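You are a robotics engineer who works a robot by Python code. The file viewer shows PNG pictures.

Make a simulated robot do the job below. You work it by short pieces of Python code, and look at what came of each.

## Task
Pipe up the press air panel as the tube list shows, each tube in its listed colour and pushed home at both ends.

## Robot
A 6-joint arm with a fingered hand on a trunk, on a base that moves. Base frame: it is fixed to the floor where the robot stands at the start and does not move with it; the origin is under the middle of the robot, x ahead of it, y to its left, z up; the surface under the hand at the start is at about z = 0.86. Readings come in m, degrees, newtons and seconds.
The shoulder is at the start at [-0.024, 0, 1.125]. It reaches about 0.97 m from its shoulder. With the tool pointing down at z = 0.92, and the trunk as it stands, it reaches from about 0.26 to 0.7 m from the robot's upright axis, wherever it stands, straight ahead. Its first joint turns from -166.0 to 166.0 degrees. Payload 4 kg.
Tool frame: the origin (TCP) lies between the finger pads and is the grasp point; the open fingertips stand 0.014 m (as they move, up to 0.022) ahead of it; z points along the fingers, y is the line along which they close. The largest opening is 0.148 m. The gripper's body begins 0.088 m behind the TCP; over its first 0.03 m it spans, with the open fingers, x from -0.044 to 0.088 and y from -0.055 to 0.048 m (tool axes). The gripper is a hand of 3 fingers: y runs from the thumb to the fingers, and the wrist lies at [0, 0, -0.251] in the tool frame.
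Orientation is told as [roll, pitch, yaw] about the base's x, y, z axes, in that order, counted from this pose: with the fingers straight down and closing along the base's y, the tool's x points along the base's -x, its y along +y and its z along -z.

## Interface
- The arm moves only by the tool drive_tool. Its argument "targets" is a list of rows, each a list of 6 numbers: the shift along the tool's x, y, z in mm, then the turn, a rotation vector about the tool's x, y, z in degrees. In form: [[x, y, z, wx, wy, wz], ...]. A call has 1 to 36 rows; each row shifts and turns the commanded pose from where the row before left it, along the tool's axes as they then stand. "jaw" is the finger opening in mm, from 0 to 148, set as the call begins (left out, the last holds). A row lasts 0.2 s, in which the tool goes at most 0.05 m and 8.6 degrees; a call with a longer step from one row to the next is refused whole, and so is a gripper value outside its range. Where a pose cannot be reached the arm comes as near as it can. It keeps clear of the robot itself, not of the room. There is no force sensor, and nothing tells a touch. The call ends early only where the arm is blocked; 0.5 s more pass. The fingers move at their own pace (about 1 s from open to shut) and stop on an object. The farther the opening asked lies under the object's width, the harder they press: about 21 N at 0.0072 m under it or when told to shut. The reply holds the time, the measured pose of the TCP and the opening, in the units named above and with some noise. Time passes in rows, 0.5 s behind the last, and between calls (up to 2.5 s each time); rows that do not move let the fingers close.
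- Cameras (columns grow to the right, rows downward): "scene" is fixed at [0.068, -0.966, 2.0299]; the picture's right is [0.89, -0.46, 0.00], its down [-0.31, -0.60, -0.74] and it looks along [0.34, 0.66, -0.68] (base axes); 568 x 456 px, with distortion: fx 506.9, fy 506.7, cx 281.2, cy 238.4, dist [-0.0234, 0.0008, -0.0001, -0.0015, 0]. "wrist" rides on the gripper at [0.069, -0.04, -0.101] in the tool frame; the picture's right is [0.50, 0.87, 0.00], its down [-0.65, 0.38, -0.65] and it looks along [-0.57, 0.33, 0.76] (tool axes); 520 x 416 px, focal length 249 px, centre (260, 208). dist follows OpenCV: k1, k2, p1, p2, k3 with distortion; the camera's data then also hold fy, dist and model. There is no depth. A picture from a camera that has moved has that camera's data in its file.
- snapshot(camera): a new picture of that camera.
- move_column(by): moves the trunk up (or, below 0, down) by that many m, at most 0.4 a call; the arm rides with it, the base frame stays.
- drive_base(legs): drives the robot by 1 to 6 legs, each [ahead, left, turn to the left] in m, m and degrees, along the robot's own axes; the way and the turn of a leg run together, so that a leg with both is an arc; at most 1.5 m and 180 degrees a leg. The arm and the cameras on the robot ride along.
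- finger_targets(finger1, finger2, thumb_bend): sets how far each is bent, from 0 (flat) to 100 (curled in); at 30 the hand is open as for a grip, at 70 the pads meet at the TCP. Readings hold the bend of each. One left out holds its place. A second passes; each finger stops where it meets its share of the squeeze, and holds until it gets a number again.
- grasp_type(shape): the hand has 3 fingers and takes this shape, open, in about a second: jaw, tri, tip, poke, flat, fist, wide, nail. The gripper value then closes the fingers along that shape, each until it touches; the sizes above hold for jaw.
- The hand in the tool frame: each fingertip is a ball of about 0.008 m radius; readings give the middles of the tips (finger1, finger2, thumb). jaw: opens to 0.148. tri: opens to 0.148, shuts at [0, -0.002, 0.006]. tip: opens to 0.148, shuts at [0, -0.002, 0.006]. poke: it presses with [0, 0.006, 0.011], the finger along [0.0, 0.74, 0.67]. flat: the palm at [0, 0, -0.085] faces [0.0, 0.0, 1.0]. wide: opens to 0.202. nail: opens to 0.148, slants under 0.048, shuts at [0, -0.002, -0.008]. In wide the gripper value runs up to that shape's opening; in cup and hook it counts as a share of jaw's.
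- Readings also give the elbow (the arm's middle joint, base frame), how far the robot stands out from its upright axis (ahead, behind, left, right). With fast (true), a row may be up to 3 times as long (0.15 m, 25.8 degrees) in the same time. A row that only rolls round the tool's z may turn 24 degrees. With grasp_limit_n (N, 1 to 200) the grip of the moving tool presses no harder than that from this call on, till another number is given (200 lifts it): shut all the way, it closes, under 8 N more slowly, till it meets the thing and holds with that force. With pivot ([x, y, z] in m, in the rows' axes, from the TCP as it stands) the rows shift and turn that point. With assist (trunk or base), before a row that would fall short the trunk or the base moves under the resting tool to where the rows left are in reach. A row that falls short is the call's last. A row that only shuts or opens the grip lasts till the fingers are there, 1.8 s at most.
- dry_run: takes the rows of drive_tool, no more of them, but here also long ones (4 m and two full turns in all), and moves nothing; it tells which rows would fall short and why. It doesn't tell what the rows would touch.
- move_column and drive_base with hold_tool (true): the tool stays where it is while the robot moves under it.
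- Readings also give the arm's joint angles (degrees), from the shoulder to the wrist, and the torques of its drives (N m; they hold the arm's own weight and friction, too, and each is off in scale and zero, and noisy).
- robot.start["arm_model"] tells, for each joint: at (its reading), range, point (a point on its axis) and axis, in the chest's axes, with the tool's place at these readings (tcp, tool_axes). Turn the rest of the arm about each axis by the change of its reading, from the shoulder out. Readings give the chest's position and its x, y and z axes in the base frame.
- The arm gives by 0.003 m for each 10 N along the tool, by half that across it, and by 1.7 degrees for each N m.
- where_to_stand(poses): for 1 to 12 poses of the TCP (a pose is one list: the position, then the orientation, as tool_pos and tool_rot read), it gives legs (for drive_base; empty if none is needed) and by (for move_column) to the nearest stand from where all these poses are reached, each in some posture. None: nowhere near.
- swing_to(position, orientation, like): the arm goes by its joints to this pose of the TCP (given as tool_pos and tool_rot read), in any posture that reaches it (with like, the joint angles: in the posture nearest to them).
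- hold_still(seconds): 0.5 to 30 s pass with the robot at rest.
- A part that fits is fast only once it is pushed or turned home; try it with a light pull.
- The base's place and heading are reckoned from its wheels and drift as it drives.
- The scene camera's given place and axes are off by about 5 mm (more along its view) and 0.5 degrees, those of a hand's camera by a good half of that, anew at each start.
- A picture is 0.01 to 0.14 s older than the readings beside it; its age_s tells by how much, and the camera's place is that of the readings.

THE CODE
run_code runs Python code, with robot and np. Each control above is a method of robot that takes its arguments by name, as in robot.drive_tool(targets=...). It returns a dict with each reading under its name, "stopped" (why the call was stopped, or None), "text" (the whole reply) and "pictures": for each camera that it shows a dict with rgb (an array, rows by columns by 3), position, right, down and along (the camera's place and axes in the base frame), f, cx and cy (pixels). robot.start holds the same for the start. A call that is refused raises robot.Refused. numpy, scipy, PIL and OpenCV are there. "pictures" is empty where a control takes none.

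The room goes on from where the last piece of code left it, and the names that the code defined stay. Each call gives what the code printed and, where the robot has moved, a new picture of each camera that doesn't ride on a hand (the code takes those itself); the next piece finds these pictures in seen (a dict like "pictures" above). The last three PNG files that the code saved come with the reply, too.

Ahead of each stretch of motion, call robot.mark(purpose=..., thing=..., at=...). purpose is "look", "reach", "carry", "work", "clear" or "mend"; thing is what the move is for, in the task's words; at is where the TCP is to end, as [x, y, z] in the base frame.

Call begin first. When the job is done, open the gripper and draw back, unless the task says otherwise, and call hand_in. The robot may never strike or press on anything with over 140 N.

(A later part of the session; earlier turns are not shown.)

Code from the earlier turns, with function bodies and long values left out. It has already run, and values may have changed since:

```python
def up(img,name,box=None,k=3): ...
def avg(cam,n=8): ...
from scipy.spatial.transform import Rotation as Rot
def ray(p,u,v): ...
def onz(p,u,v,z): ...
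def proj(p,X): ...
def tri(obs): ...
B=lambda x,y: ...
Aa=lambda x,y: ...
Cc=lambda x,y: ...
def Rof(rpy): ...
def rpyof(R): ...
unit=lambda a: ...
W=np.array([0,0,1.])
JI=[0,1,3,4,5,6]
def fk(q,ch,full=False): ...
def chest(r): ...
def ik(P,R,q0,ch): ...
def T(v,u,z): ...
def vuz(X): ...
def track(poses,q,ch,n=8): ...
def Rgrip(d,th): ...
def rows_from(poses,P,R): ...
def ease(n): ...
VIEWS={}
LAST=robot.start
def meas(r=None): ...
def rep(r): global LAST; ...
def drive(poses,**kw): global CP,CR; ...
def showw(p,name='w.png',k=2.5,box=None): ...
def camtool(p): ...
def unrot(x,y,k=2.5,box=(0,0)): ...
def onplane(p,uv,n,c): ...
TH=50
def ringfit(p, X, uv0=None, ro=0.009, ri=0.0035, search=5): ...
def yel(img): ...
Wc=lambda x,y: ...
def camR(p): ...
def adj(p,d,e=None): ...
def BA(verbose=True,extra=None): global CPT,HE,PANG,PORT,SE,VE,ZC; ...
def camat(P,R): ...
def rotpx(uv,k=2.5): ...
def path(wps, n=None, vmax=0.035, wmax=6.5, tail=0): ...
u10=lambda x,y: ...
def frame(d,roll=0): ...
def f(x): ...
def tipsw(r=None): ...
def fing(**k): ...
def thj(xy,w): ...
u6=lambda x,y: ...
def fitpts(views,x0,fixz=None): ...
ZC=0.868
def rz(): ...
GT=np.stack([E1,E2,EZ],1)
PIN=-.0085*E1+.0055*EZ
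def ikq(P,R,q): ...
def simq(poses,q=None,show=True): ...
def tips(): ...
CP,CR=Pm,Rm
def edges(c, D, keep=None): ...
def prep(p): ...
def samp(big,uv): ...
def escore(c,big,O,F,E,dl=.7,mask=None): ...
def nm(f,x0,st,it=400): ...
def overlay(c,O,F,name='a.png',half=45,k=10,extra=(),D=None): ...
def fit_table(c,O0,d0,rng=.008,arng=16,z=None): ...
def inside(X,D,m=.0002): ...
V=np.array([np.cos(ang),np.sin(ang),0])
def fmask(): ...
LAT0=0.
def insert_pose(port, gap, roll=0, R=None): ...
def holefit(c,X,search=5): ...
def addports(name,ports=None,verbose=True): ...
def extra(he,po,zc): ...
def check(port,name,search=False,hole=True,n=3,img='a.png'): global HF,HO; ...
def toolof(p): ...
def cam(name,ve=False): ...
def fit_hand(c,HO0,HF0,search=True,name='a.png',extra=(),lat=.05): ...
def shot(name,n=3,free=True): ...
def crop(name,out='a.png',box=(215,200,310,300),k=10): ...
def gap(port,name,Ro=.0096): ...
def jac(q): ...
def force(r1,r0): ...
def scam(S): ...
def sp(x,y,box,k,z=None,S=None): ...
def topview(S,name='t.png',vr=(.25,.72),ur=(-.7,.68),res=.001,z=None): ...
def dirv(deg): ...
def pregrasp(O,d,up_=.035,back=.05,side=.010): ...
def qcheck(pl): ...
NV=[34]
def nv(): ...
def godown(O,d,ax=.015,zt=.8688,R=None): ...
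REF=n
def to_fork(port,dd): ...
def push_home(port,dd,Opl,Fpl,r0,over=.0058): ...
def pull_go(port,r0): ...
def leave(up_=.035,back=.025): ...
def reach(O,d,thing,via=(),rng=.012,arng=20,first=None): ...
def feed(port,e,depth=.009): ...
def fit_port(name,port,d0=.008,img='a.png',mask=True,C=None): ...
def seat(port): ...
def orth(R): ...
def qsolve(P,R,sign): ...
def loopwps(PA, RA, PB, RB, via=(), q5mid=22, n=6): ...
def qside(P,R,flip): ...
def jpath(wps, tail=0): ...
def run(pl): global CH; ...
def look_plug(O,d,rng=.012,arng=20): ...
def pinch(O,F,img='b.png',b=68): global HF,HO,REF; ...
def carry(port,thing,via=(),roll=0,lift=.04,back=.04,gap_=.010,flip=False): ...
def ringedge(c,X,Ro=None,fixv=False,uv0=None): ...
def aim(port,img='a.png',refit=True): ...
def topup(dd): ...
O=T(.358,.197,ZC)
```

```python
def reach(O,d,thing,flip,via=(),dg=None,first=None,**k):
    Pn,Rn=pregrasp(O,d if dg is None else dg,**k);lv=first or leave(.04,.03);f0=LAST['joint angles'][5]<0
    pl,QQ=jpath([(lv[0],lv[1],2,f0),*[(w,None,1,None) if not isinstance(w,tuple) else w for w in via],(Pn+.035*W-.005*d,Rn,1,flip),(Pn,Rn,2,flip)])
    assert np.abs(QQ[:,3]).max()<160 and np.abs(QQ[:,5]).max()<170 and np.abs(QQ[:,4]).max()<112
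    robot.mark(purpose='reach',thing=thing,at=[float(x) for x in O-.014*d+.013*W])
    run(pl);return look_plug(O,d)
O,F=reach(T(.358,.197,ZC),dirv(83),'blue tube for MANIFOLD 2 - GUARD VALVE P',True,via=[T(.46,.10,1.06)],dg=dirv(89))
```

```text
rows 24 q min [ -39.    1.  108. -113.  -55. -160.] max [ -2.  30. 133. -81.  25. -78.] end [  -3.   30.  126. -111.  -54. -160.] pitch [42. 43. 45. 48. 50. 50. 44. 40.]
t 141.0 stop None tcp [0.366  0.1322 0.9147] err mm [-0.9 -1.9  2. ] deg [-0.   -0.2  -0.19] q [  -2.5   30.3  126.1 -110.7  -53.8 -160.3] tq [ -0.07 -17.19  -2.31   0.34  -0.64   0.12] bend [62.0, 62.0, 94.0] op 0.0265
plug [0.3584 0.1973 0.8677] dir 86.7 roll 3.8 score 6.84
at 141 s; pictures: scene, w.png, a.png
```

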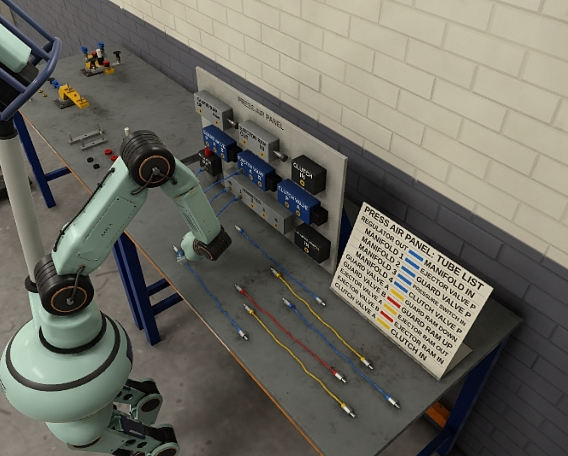

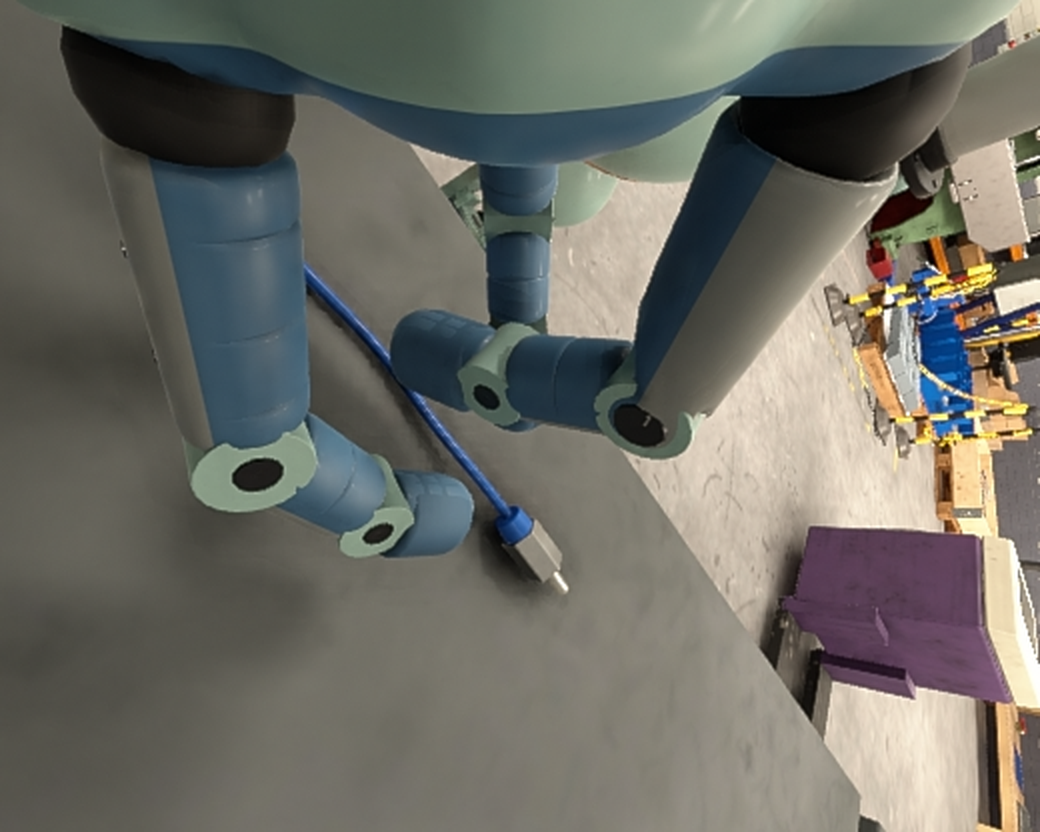

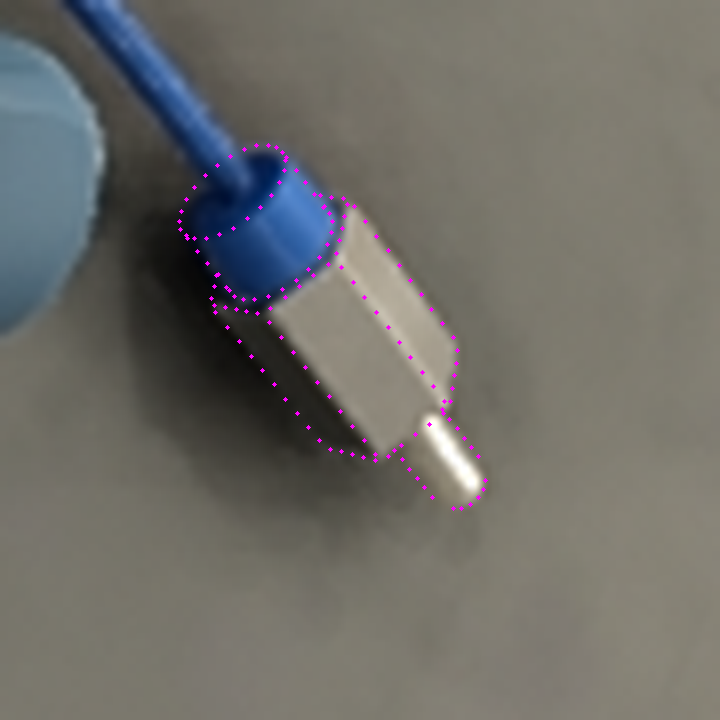

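```python
import inspect
print(vuz(O),vuz(F[:,0]),vuz(CP),np.round(LAST['joint angles']))
godown(O,F[:,0],zt=.8668,R=Rgrip(dirv(89),TH))
pinch(O,F)
showw(cam(REF),k=2)
```

```text
[0.3584 0.1973 0.8677] [0.057  0.9984 0.    ] [0.3669 0.1341 0.9127] [  -2.   30.    0.  126. -111.  -54. -160.]
t 142.5 stop None tcp [0.3574 0.1839 0.8812] err mm [-0.2  0.3  2. ] deg [-0.   -0.2  -0.09] q [  -9.9   35.   127.8  -99.5  -49.6 -167.2] tq [ -0.13 -16.67  -2.3    0.13  -0.46   0.12] bend [62.0, 62.0, 94.0] op 0.0266
pinch vs plug: along -16.1 left -0.1 up 0.9 force [-0.7 -0.2 -1. ]
t 143.8 stop None tcp [0.3572 0.1838 0.8812] err mm [-0.4  0.3  2. ] deg [-0.   -0.2  -0.09] q [  -9.9   35.   127.9  -99.5  -49.6 -167.3] tq [ -0.25 -16.77  -2.1    0.35  -0.3    0.04] bend [62.0, 69.0, 94.0] op 0.0291
tips [[-8.6, 19.5, 8.4], [-6.2, -8.0, 5.5], [-25.0, -0.5, -28.6]] world [[0.3768, 0.1844, 0.8693], [0.3493, 0.1842, 0.8729], [0.356, 0.1459, 0.8804]]
tip distance 27.8
held: score 8.21 pitch up 5.2 yaw left 9.0 roll 14.5; pinch in plug frame [-14.6  -0.6   4.3] tip(tool) [ 9.5 -0.4 29.4] spread [1.2, 0.7, 0.7, 2.6]
at 144 s; pictures: scene, b.png, w.png
```

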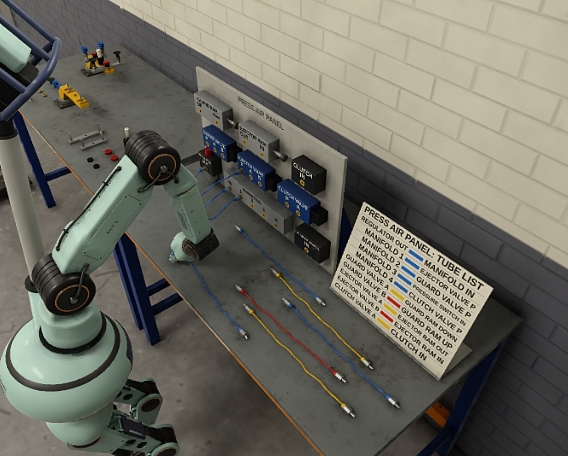

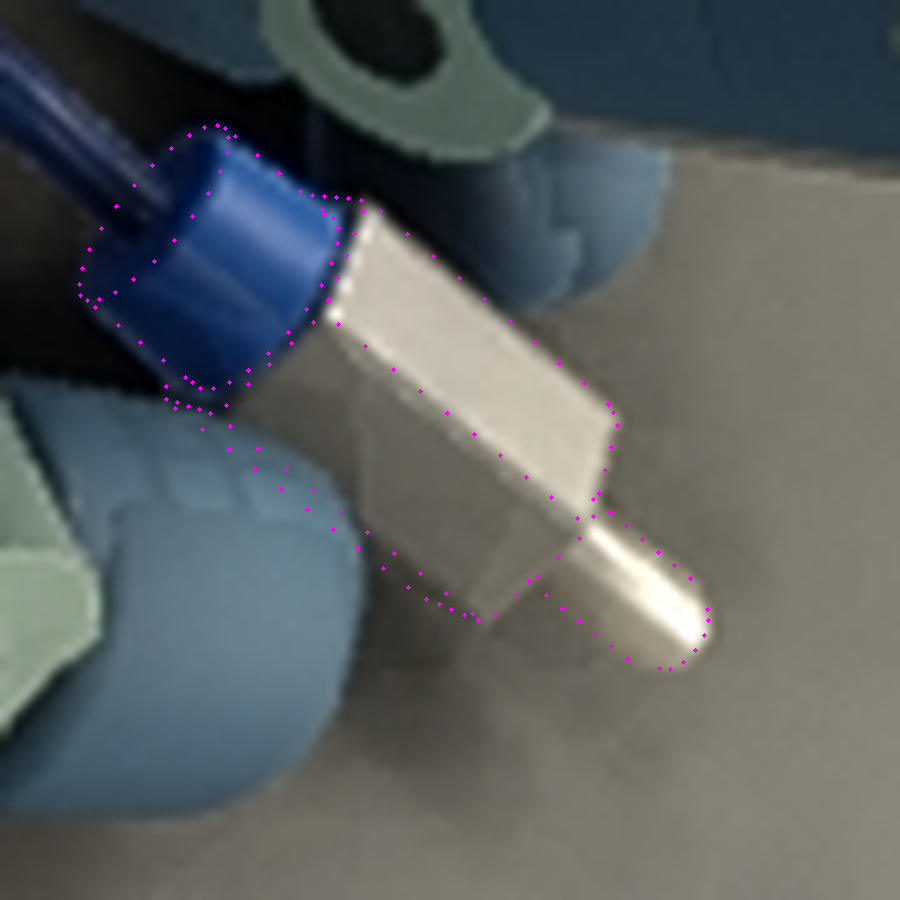

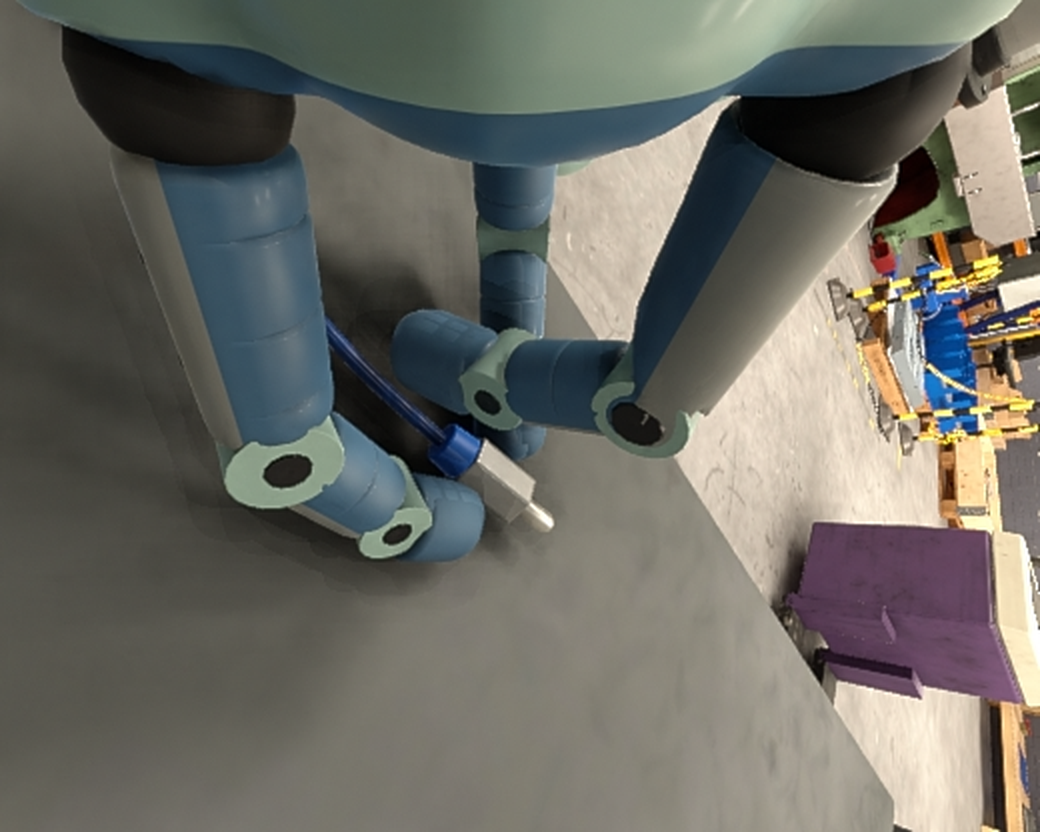

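```python
for n,p in VIEWS.items():
    r=p['r'];t=np.array(r['fingertips']);g=np.linalg.norm(t[0]-t[1])
    bk=[k for k in r if 'bend' in k]
    P,R=p['raw']
    print(n,round(r.get('time',0),1) if 'time' in r else '',[r[k] for k in bk],round(g*1000,1),np.round(t[:2]@GT*1000,1).tolist(),np.round(vuz(P+t[:2]@R.T),4).tolist())
print(LAST['text'])
print(PIN@GT,LAT0)
```

```text
Traceback (most recent call last):
  File "code79", line 4, in <module>
    P,R=p['raw']
        ~^^^^^^^
KeyError: 'raw'
at 144 s; pictures: none, as the robot has not moved
```

```python
for n,p in VIEWS.items():
    if 'raw' not in p: continue
    r=p['r'];t=np.array(r['fingertips']);g=np.linalg.norm(t[0]-t[1])
    bk=[k for k in r if 'bend' in k]
    P,R=p['raw']
    print(n,[r[k] for k in bk],round(g*1000,1),np.round(t[:2]@GT*1000,1).tolist(),np.round(vuz(P+t[:2]@R.T),4).tolist())
print(LAST['text'])
print(PIN@GT,LAT0)
```

```text
W25 [[66.0, 66.0, 96.0]] 26.0 [[-5.0, 12.5, 8.2], [-5.5, -13.5, 7.3]] [[0.6087, 0.2604, 0.9442], [0.6081, 0.2864, 0.9444]]
W26 [[67.0, 66.0, 94.0]] 25.2 [[-5.0, 11.9, 7.1], [-5.7, -13.3, 7.8]] [[0.6202, 0.2611, 0.9465], [0.6207, 0.2863, 0.9456]]
W27 [[62.0, 62.0, 95.0]] 39.7 [[-11.0, 19.7, 6.1], [-10.8, -20.0, 6.1]] [[0.618, 0.2535, 0.9405], [0.6188, 0.2931, 0.9408]]
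W28 [[62.0, 62.0, 96.0]] 39.7 [[-11.0, 19.7, 6.1], [-10.8, -20.0, 6.1]] [[0.5906, 0.2533, 0.9355], [0.5914, 0.293, 0.9358]]
W29 [[67.0, 67.0, 96.0]] 25.2 [[-6.7, 12.3, 4.8], [-6.2, -12.8, 6.5]] [[0.6016, 0.2607, 0.9403], [0.6037, 0.2858, 0.9396]]
W30 [[69.0, 69.0, 95.0]] 16.5 [[-4.3, 8.4, 7.4], [-2.7, -8.0, 6.5]] [[0.597, 0.265, 0.9396], [0.5976, 0.2814, 0.9414]]
W31 [[69.0, 70.0, 97.0]] 16.2 [[-4.3, 9.9, 6.3], [-3.0, -6.2, 5.0]] [[0.6035, 0.2641, 0.9394], [0.6035, 0.2802, 0.9413]]
W32 [[62.0, 62.0, 94.0]] 37.6 [[-10.6, 18.3, 6.0], [-10.8, -19.3, 5.7]] [[0.5916, 0.2555, 0.9351], [0.5919, 0.2931, 0.9352]]
W33 [[62.0, 62.0, 94.0]] 39.3 [[-10.8, 19.5, 5.6], [-11.9, -19.8, 6.4]] [[0.397, 0.4972, 0.9002], [0.3754, 0.5301, 0.8987]]
W34 [[62.0, 62.0, 94.0]] 39.3 [[-10.8, 19.5, 5.6], [-11.9, -19.8, 6.4]] [[0.397, 0.4972, 0.9002], [0.3754, 0.5301, 0.8987]]
W35 [[70.0, 63.0, 94.0]] 25.8 [[-1.5, 8.8, 5.0], [-7.7, -15.8, 9.7]] [[0.4317, 0.5452, 0.8755], [0.4175, 0.5653, 0.8676]]
W36 [[63.0, 71.0, 95.0]] 28.1 [[-8.0, 19.5, 6.7], [0.6, -7.1, 3.9]] [[0.4355, 0.5348, 0.869], [0.4234, 0.5587, 0.8772]]
W37 [[62.0, 62.0, 95.0]] 39.3 [[-9.8, 19.3, 6.0], [-10.4, -20.0, 5.5]] [[0.434, 0.534, 0.868], [0.4113, 0.5661, 0.8678]]
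W38 [[67.0, 65.0, 94.0]] 26.4 [[-4.4, 12.5, 7.6], [-8.5, -13.6, 8.0]] [[0.4358, 0.538, 0.8723], [0.4208, 0.5595, 0.8688]]
W39 [[67.0, 65.0, 95.0]] 26.4 [[-4.4, 12.5, 7.6], [-8.5, -13.6, 8.0]] [[0.6, 0.4219, 0.945], [0.5986, 0.4481, 0.9416]]
W40 [[67.0, 65.0, 94.0]] 26.4 [[-4.4, 12.5, 7.6], [-8.5, -13.6, 8.0]] [[0.6086, 0.4193, 0.9471], [0.6072, 0.4454, 0.9437]]
W41 [[67.0, 64.0, 94.0]] 25.8 [[-6.0, 12.3, 6.8], [-8.7, -13.3, 7.9]] [[0.6136, 0.4192, 0.9463], [0.6137, 0.4448, 0.9435]]
W42 [[61.0, 62.0, 95.0]] 38.9 [[-11.3, 19.9, 6.3], [-12.4, -19.0, 7.4]] [[0.6145, 0.4129, 0.9411], [0.616, 0.4518, 0.9395]]
W43 [[69.0, 69.0, 95.0]] 15.9 [[-4.9, 8.2, 7.0], [-4.3, -7.6, 5.7]] [[0.5945, 0.4252, 0.9398], [0.5944, 0.441, 0.941]]
W44 [[70.0, 70.0, 98.0]] 14.5 [[-2.5, 6.2, 5.0], [-2.8, -8.3, 5.8]] [[0.6029, 0.4267, 0.943], [0.6038, 0.4411, 0.9423]]
W45 [[62.0, 62.0, 96.0]] 38.9 [[-10.3, 19.8, 5.9], [-11.6, -19.1, 5.8]] [[0.5921, 0.413, 0.9371], [0.5925, 0.4519, 0.9362]]
W46 [[62.0, 62.0, 96.0]] 39.4 [[-10.3, 19.8, 5.9], [-11.0, -19.6, 6.3]] [[0.3784, 0.1089, 0.9002], [0.4172, 0.1155, 0.8992]]
W47 [[66.0, 66.0, 96.0]] 25.2 [[-7.3, 12.6, 8.4], [-7.3, -12.6, 8.8]] [[0.4023, 0.0596, 0.8707], [0.4272, 0.0634, 0.8704]]
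W48 [[66.0, 66.0, 94.0]] 25.7 [[-8.2, 13.5, 9.0], [-7.8, -12.2, 7.7]] [[0.599, 0.1938, 0.9442], [0.5983, 0.2195, 0.9454]]
W49 [[66.0, 66.0, 96.0]] 25.7 [[-8.2, 13.5, 9.0], [-7.8, -12.2, 7.7]] [[0.6046, 0.1941, 0.9465], [0.6039, 0.2198, 0.9476]]
W50 [[66.0, 66.0, 95.0]] 23.2 [[-8.4, 11.9, 7.2], [-8.4, -11.3, 8.0]] [[0.6166, 0.1945, 0.9478], [0.6172, 0.2177, 0.9473]]
W51 [[62.0, 62.0, 96.0]] 38.7 [[-11.8, 19.8, 6.0], [-12.3, -18.9, 5.9]] [[0.6143, 0.1868, 0.9448], [0.6139, 0.2255, 0.9445]]
W52 [[69.0, 69.0, 96.0]] 16.3 [[-5.1, 8.5, 6.9], [-5.7, -7.8, 6.5]] [[0.5944, 0.2017, 0.9379], [0.5937, 0.218, 0.9377]]
W53 [[69.0, 70.0, 98.0]] 15.0 [[-4.5, 8.2, 6.2], [-3.5, -6.8, 6.3]] [[0.6032, 0.2015, 0.9381], [0.604, 0.2165, 0.9387]]
W54 [[62.0, 62.0, 95.0]] 40.1 [[-10.9, 21.0, 6.1], [-10.4, -19.1, 5.8]] [[0.5942, 0.1879, 0.9346], [0.5943, 0.228, 0.9351]]
W55 [[62.0, 62.0, 96.0]] 38.9 [[-12.0, 19.8, 5.8], [-10.4, -19.1, 5.8]] [[0.3865, 0.4109, 0.8996], [0.3477, 0.4073, 0.9009]]
W56 [[66.0, 66.0, 96.0]] 25.8 [[-5.1, 12.9, 6.9], [-5.7, -12.9, 6.6]] [[0.3652, 0.4616, 0.8715], [0.34, 0.4565, 0.8711]]
W57 [[66.0, 66.0, 96.0]] 25.2 [[-6.0, 12.9, 7.6], [-7.9, -12.2, 7.0]] [[0.5943, 0.1753, 1.0664], [0.594, 0.2005, 1.0652]]
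W58 [[66.0, 66.0, 95.0]] 25.2 [[-6.0, 12.9, 7.6], [-7.9, -12.2, 7.0]] [[0.6053, 0.178, 1.0673], [0.605, 0.2032, 1.0661]]
W59 [[65.0, 66.0, 96.0]] 25.0 [[-6.7, 13.4, 8.2], [-7.8, -11.5, 6.6]] [[0.6111, 0.1767, 1.0669], [0.6105, 0.2017, 1.067]]
W60 [[62.0, 62.0, 95.0]] 40.2 [[-11.2, 20.2, 5.3], [-10.3, -20.0, 6.0]] [[0.6107, 0.17, 1.0652], [0.614, 0.2101, 1.0652]]
W61 [[69.0, 69.0, 99.0]] 17.1 [[-5.2, 8.5, 7.1], [-4.1, -8.6, 7.6]] [[0.5943, 0.1841, 1.0589], [0.5963, 0.2011, 1.0593]]
W62 [[70.0, 70.0, 97.0]] 15.3 [[-3.1, 7.5, 6.5], [-2.7, -7.8, 5.6]] [[0.6023, 0.1834, 1.0589], [0.6027, 0.1987, 1.0597]]
W63 [[62.0, 62.0, 95.0]] 39.8 [[-11.0, 20.1, 6.1], [-11.9, -19.7, 5.1]] [[0.5904, 0.1714, 1.0542], [0.5911, 0.2112, 1.0541]]
W64 [[62.0, 62.0, 94.0]] 39.8 [[-11.0, 20.1, 6.1], [-11.9, -19.7, 5.1]] [[0.3868, 0.128, 0.902], [0.347, 0.1275, 0.9019]]
W65 [[62.0, 69.0, 94.0]] 27.8 [[-8.6, 19.5, 8.4], [-6.2, -8.0, 5.5]] [[0.3776, 0.1846, 0.8678], [0.3501, 0.1845, 0.8714]]
time: 143.8
tool_pos: [0.3108, 0.2546, 0.8812]
tool_rot: [-50.0, 0.2, -169.0]
opening: 0.0291
shape: fingers
bend: [62.0, 69.0, 94.0]
fingertips: [[0.0195, 0.0086, 0.0084], [-0.008, 0.0062, 0.0055], [-0.0005, 0.025, -0.0286]]
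joint angles: [-9.9, 35.0, 0.0, 127.9, -99.5, -49.6, -167.3]
joint torques: [-0.25, -16.77, -0.93, -2.1, 0.35, -0.3, 0.04]
elbow: [0.2507, 0.0424, 1.3778]
trunk travel left (down, up): [-0.275, 0.042]
robot x, y, heading: [0.001, 0.002, -0.1]
stands out: [0.416, 0.278, 0.349, 0.26]
chest position: [-0.0544, -0.0009, 1.1302]
chest axes: [[0.9912, 0.0, -0.1321], [0.0, 1.0, 0.0001], [0.1321, -0.0001, 0.9912]]
[-0.0085  0.      0.0055] 0.0
at 144 s; pictures: none, as the robot has not moved
```

```python
robot.mark(purpose='mend',thing='blue tube, first end',at=[float(x) for x in CP+.0045*V+.002*W])
fing(finger2=62)
O,F=look_plug(O+.004*V,F[:,0],rng=.008)
```

```text
t 145.3 stop None tcp [0.3554 0.1828 0.8801] err mm [-2.2 -0.8  0.9] deg [-0.   -0.1  -0.09] q [  -9.9   34.9  127.8  -99.7  -49.6 -167. ] tq [ -0.68 -15.64  -1.5   -0.12  -0.08   0.06] bend [62.0, 63.0, 94.0] op 0.0291
tips [[-8.2, 18.4, 7.6], [-12.0, -18.2, 4.6], [-25.0, -0.5, -28.6]] world [[0.3738, 0.183, 0.869], [0.3371, 0.179, 0.8679], [0.3542, 0.1448, 0.8793]]
plug [0.3588 0.197  0.8677] dir 96.9 roll -1.3 score 7.12
at 145 s; pictures: scene, w.png, a.png
```

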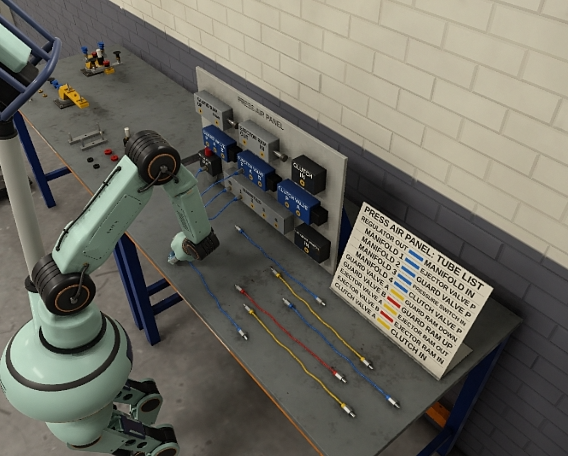

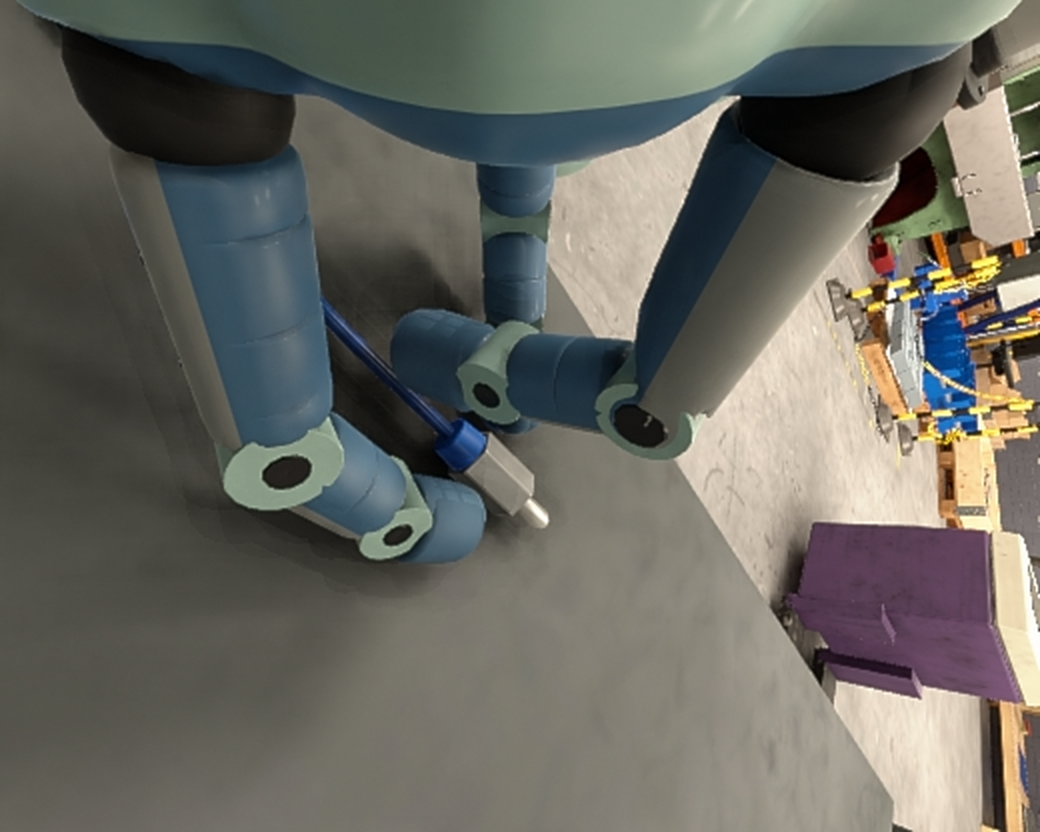

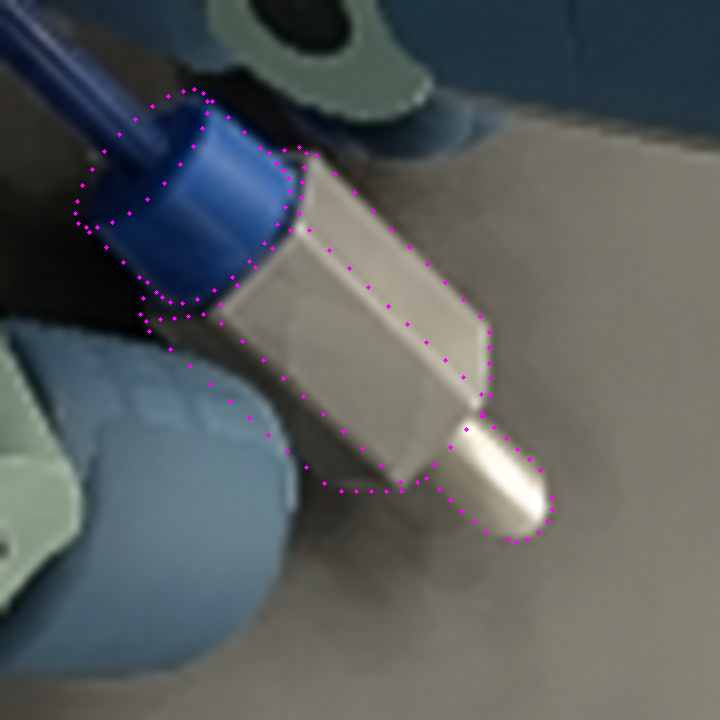

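```python
R=Rgrip(dirv(89),TH);Pg=O-.015*F[:,0]-R@PIN;Pg[2]=CP[2]+.002
print(vuz(Pg-CP))
drive([(CP+.002*W+.4*(Pg-CP)*[1,1,0],R),(Pg,R)])
pinch(O,F)
```

```text
[ 0.003  -0.0002  0.002 ]
t 146.2 stop None tcp [0.3582 0.1851 0.8832] err mm [-2.4  1.7  2. ] deg [ 0.    0.1  -0.19] q [  -9.9   34.7  127.3 -100.4  -49.8 -166. ] tq [  0.01 -16.16  -2.07   0.3    0.22  -0.01] bend [62.0, 61.0, 96.0] op 0.0289
t 147.5 stop None tcp [0.3585 0.1853 0.8832] err mm [-2.1  1.9  2. ] deg [0.   0.   0.01] q [  -9.9   34.7  127.3 -100.2  -49.8 -166.3] tq [  0.61 -16.38  -2.26   0.12   0.3    0.1 ] bend [68.0, 68.0, 97.0] op 0.0252
tips [[-6.3, 10.6, 6.2], [-2.8, -11.6, 7.6], [-25.0, -0.5, -28.6]] world [[0.3691, 0.1858, 0.8744], [0.3469, 0.1895, 0.8762], [0.3573, 0.1473, 0.8824]]
tip distance 22.5
held: score 6.56 pitch up -3.2 yaw left 11.7 roll -9.1; pinch in plug frame [-11.6  -0.2   4.9] tip(tool) [ 6.5 -5.  29.8] spread [0.9, 1.2, 1.9, 1.3]
at 148 s; pictures: scene, b.png
```

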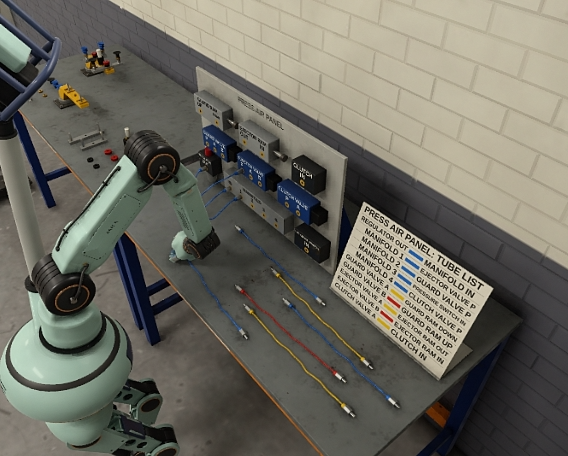

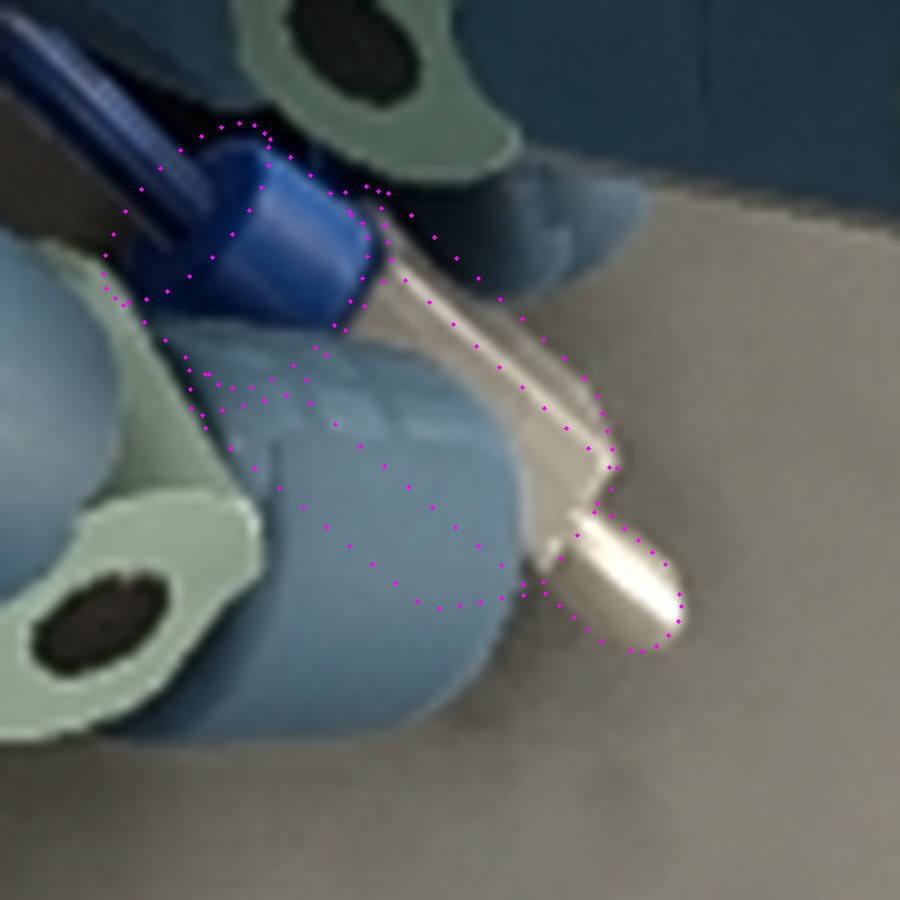

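```python
fing(finger1=64,finger2=64)
O,F=look_plug(O,F[:,0],rng=.006)
for a in (89,93,97,100):
    R=Rgrip(dirv(a),TH);Pg=O-.015*F[:,0]-R@PIN;Pg[2]=CP[2]-.0028
    print(a,np.round(ikq(Pg,R,LAST['joint angles']),1),vuz(Pg-CP))
print([ (j['range']) for j in robot.start['arm_model']['joints']] if 'joints' in robot.start['arm_model'] else robot.start['arm_model'].keys())
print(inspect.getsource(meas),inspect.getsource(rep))
```

```text
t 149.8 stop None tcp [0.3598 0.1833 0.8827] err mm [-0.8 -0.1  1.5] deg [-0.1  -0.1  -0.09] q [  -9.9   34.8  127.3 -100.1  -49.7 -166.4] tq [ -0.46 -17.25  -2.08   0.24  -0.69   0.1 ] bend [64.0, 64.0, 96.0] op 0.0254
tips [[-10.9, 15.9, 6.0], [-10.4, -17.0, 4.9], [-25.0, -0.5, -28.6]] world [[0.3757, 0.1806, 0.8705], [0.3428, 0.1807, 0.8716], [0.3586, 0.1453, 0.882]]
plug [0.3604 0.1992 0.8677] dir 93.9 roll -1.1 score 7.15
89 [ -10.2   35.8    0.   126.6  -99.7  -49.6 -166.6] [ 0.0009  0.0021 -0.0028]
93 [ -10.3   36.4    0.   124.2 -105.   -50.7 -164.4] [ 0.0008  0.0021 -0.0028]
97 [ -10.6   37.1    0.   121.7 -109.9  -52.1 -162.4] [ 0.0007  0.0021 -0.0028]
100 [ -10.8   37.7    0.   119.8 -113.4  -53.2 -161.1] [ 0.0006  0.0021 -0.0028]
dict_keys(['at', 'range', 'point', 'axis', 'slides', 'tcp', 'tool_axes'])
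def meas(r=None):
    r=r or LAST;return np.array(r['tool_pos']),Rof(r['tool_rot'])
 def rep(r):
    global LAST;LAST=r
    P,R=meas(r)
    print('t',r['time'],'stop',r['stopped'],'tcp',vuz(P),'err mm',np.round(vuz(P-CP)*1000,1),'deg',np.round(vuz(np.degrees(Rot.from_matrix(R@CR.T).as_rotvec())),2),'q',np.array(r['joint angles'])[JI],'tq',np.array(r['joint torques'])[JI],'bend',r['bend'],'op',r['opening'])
at 150 s; pictures: scene, w.png, a.png
```

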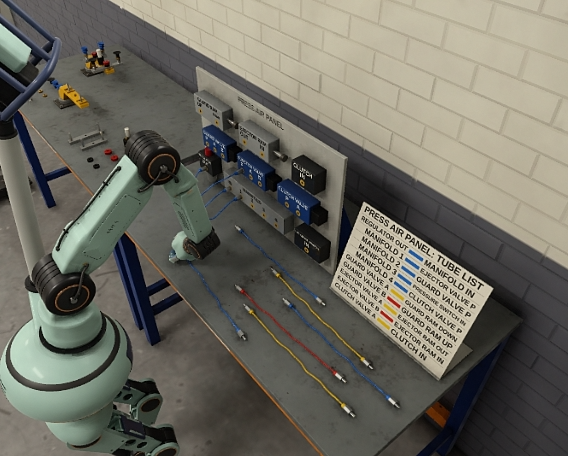

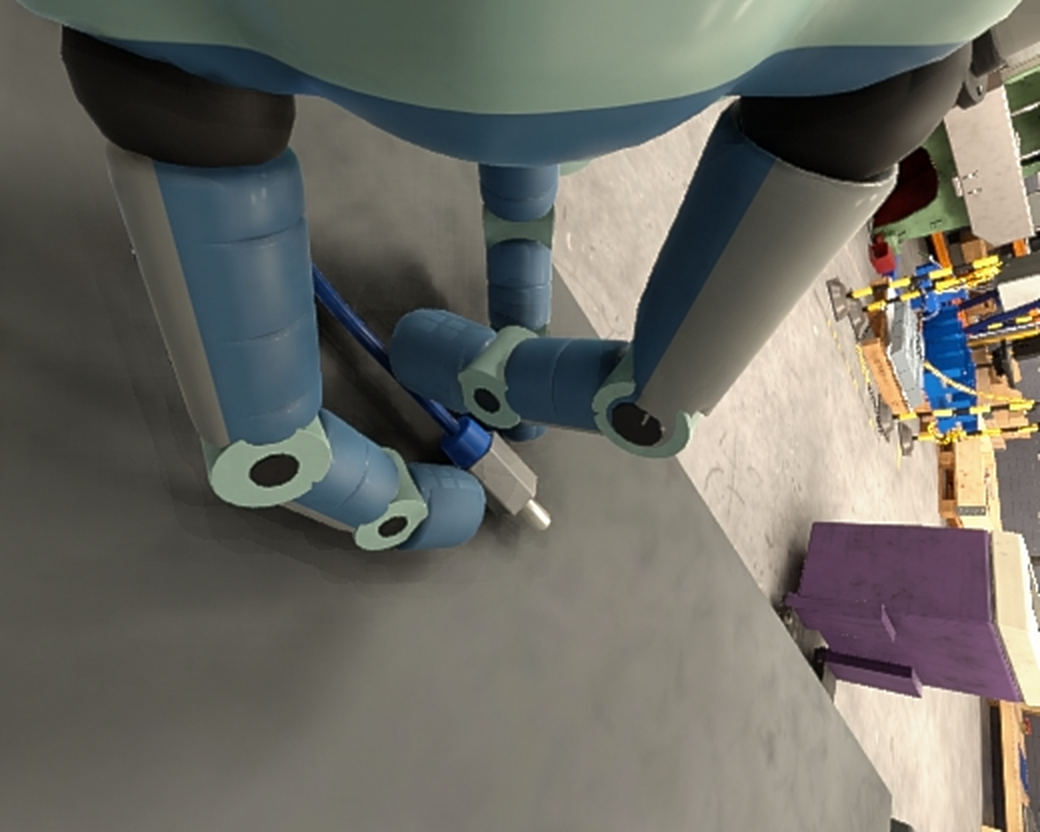

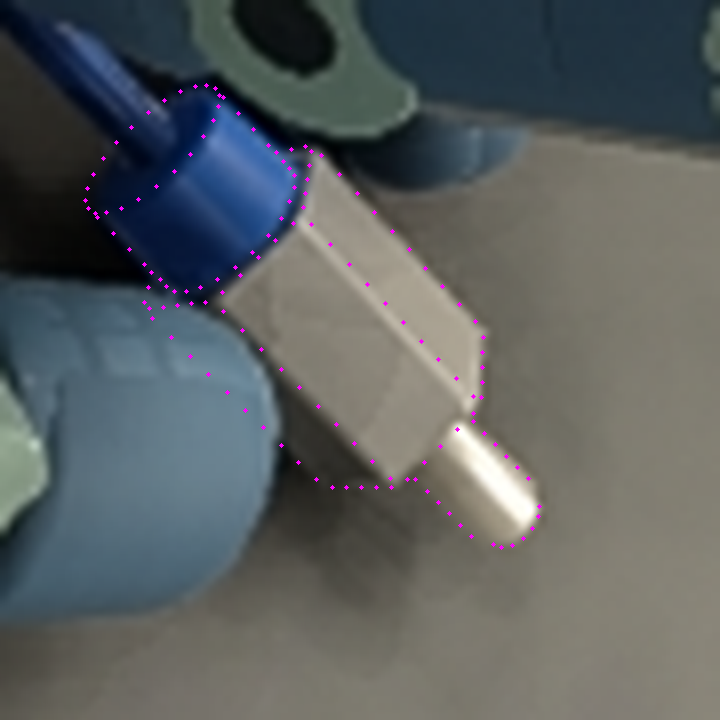

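```python
R=Rgrip(F[:,0],TH);Pg=O-.015*F[:,0]-R@PIN;Pg[2]=CP[2]-.0028
drive(path([(Pg,R,2)]))
print(np.round(vuz(tipsw()),4))
pinch(O,F)
```

```text
t 151.0 stop None tcp [0.3594 0.1847 0.8793] err mm [-2.  -0.8  0.9] deg [ 0.01 -0.1   0.12] q [ -10.2   36.2  124.  -106.3  -51.1 -164.1] tq [ -0.8  -17.98  -2.06   0.25  -0.53   0.11] bend [64.0, 64.0, 96.0] op 0.0255
[[0.3773 0.1847 0.8686]
 [0.3432 0.1829 0.8685]
 [0.3615 0.1468 0.8785]]
t 152.3 stop None tcp [0.3593 0.185  0.8796] err mm [-2.  -0.5  1.2] deg [ 0.01 -0.1   0.12] q [ -10.2   36.2  124.  -106.3  -51.1 -164.1] tq [ -0.12 -17.96  -2.4    0.3   -0.52   0.05] bend [65.0, 66.0, 94.0] op 0.0275
tips [[-6.6, 14.1, 7.5], [-6.7, -12.6, 8.5], [-25.0, -0.5, -28.6]] world [[0.3733, 0.1875, 0.8697], [0.3466, 0.1863, 0.869], [0.3615, 0.1471, 0.8788]]
tip distance 26.7
held: score 7.27 pitch up -0.3 yaw left -0.6 roll 6.1; pinch in plug frame [-16.    0.3   3.1] tip(tool) [10.   1.1 32.9] spread [0.3, 0.4, 0.4, 0.2]
at 153 s; pictures: scene, b.png
```

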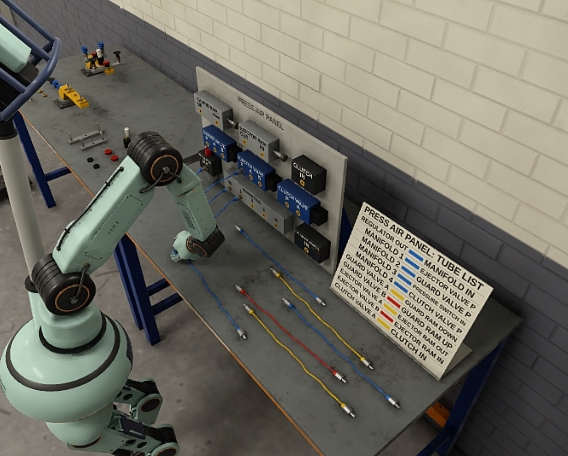

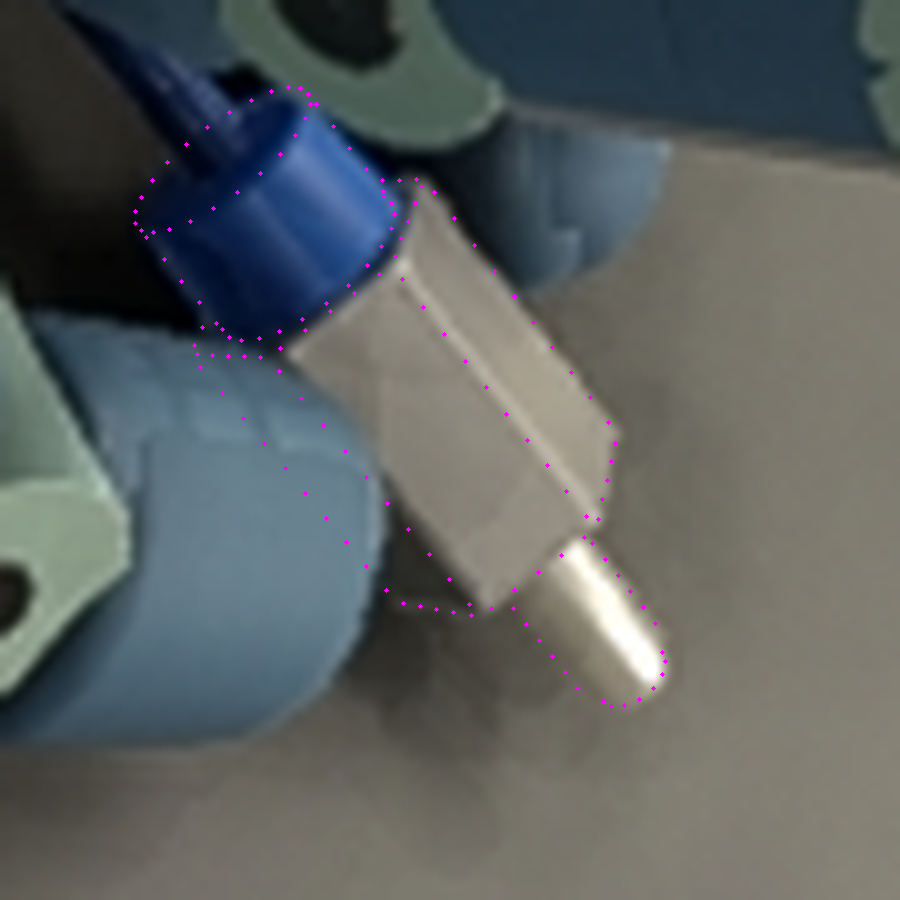

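```python
e=carry('M2','blue tube, first end',via=[T(.45,.11,.96)],roll=25,flip=True)
showw(cam('W%d'%NV[0]),k=2)
```

```text
rows 24 q min [ -21.   21.  119. -108.  -52. -163.] max [  -6.   35.  138.  -13.  -31. -145.] end [ -20.   31.  119.  -15.  -31. -145.] pitch [40. 40. 39. 38. 37. 36. 35. 35.]
t 158.1 stop None tcp [0.5971 0.1357 0.9541] err mm [ 0.1 -1.2  1.5] deg [-0.1  -0.09 -0.02] q [ -20.3   30.5  118.7  -15.5  -31.3 -144.6] tq [ -0.77 -18.98  -4.6    0.19  -0.95   0.04] bend [64.0, 66.0, 96.0] op 0.0271
tips [[-9.0, 15.5, 9.0], [-7.6, -12.1, 8.3], [-25.0, -0.5, -28.6]] world [[0.5985, 0.127, 0.9361], [0.5985, 0.1514, 0.9491], [0.5591, 0.1362, 0.9532]]
held: score 5.97 pitch up 0.8 yaw left -1.9 roll 7.8; pinch in plug frame [-16.1  -0.5   2.2] tip(tool) [ 9.7  1.9 32.6] spread []
W70 ring R 9.72 n 72 ring-map [-0.2  0.7  0.9] size-plane -0.5 tip shift [-0.4 -0.7 -0.4] 
port - tip mm [10.24  1.97  0.72] axis left -1.7 up 0.5 deg
at 158 s; pictures: scene, a.png, w.png
```

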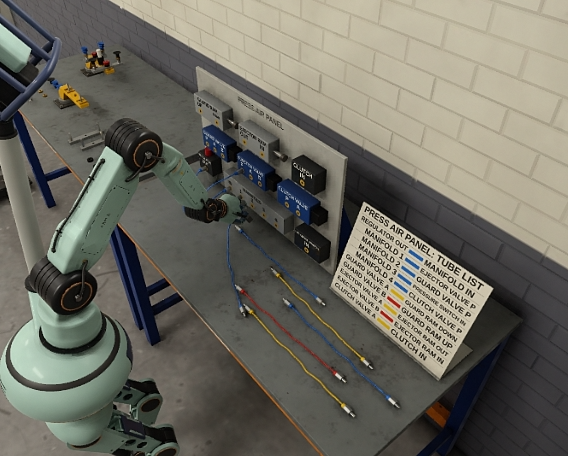

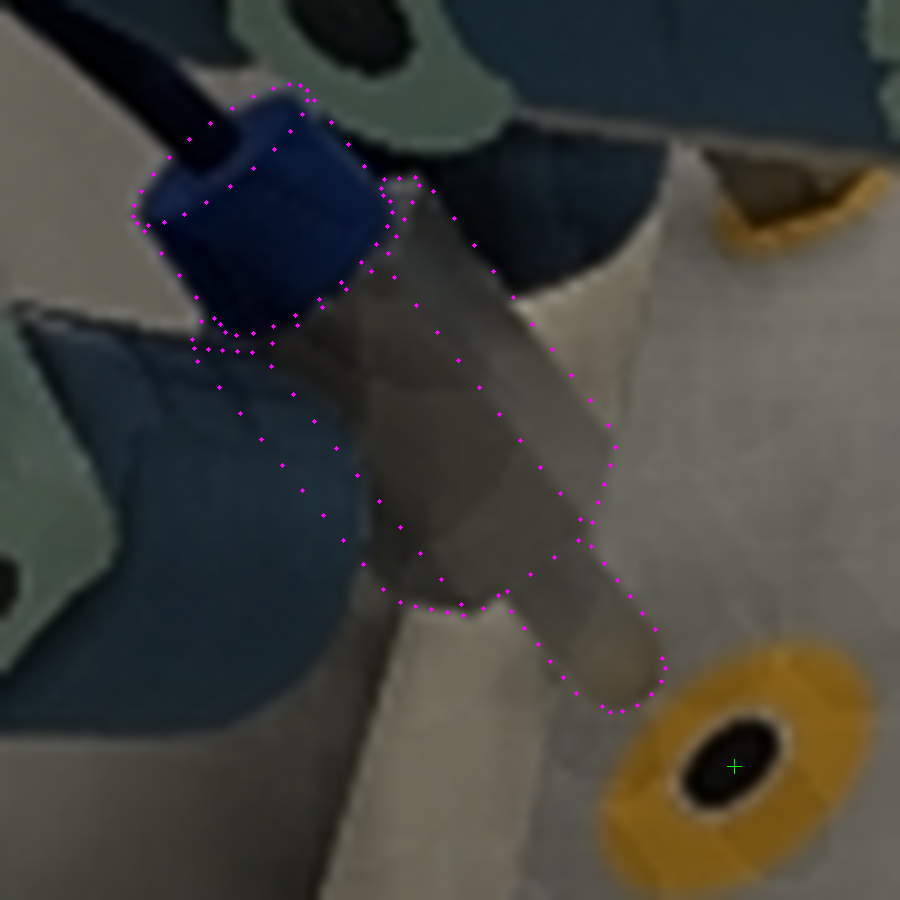

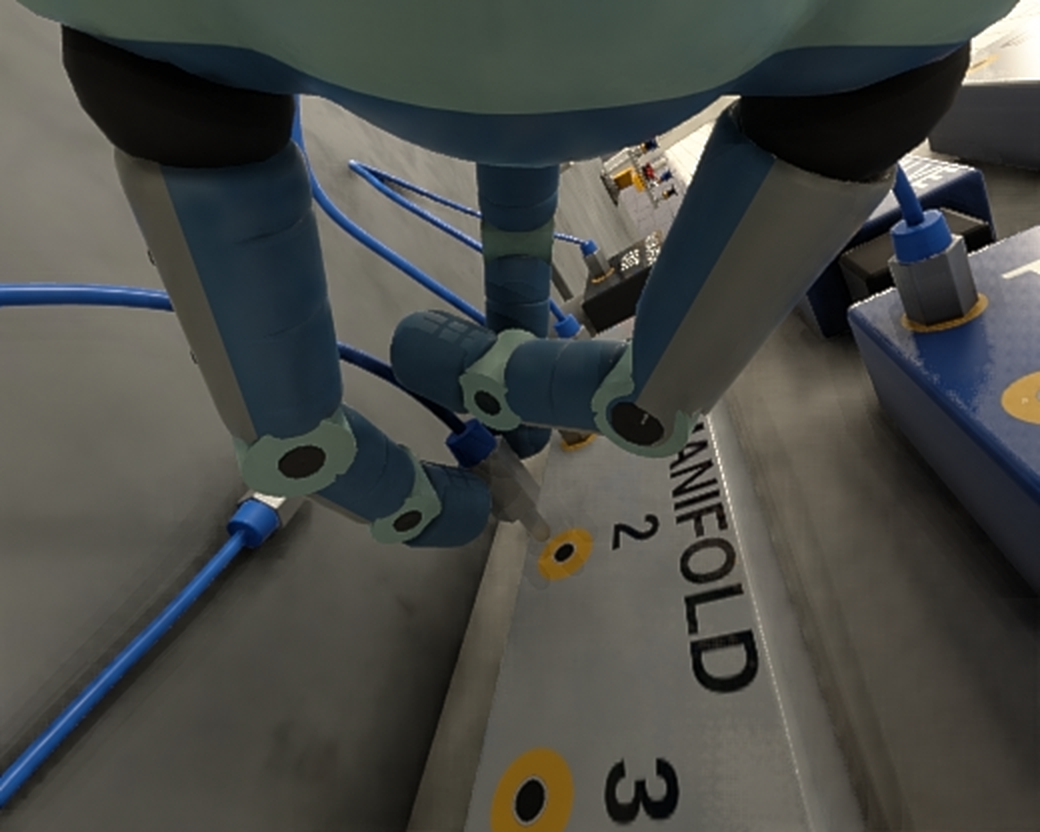

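```python
dd=feed('M2',e,depth=.0105)
```

```text
t 158.9 stop None tcp [0.6058 0.1389 0.9543] err mm [-0.2 -0.   0.9] deg [-0.1  -0.09 -0.02] q [ -20.4   31.1  116.9  -15.8  -30.1 -144.1] tq [ -0.97 -18.92  -4.96   0.15  -0.83   0.08] bend [64.0, 66.0, 96.0] op 0.0272
W71 ring R 9.83 n 66 ring-map [-0.5  1.2  1. ] size-plane -1.3 tip shift [0. 0. 0.] 
port - tip mm [ 1.12 -0.44 -0.13] axis left -1.6 up 0.5 deg
t 160.2 stop None tcp [0.6154 0.1363 0.955 ] err mm [-2.2 -2.1  1.8] deg [-0.1  -0.09 -0.02] q [ -20.1   31.8  115.   -17.1  -28.9 -143. ] tq [ -0.42 -19.23  -6.73   0.34  -1.24   0.08] bend [64.0, 66.0, 96.0] op 0.0266
force [ 4.7  0.1 -0.9]
tips [[-10.3, 15.0, 7.7], [-9.0, -12.0, 7.9], [-25.0, -0.5, -28.6]] world [[0.6149, 0.1281, 0.937], [0.6156, 0.1522, 0.9492], [0.5774, 0.1368, 0.9541]]
W72 shoulder off face 6.8 mm roll,pitch,yaw [-25.7  -1.1  -0.7] score 6.09 pinch in plug [-16.5  -1.8   2.1] ring-map [-0.   0.5  1. ]
at 160 s; pictures: scene, c.png, a.png
```

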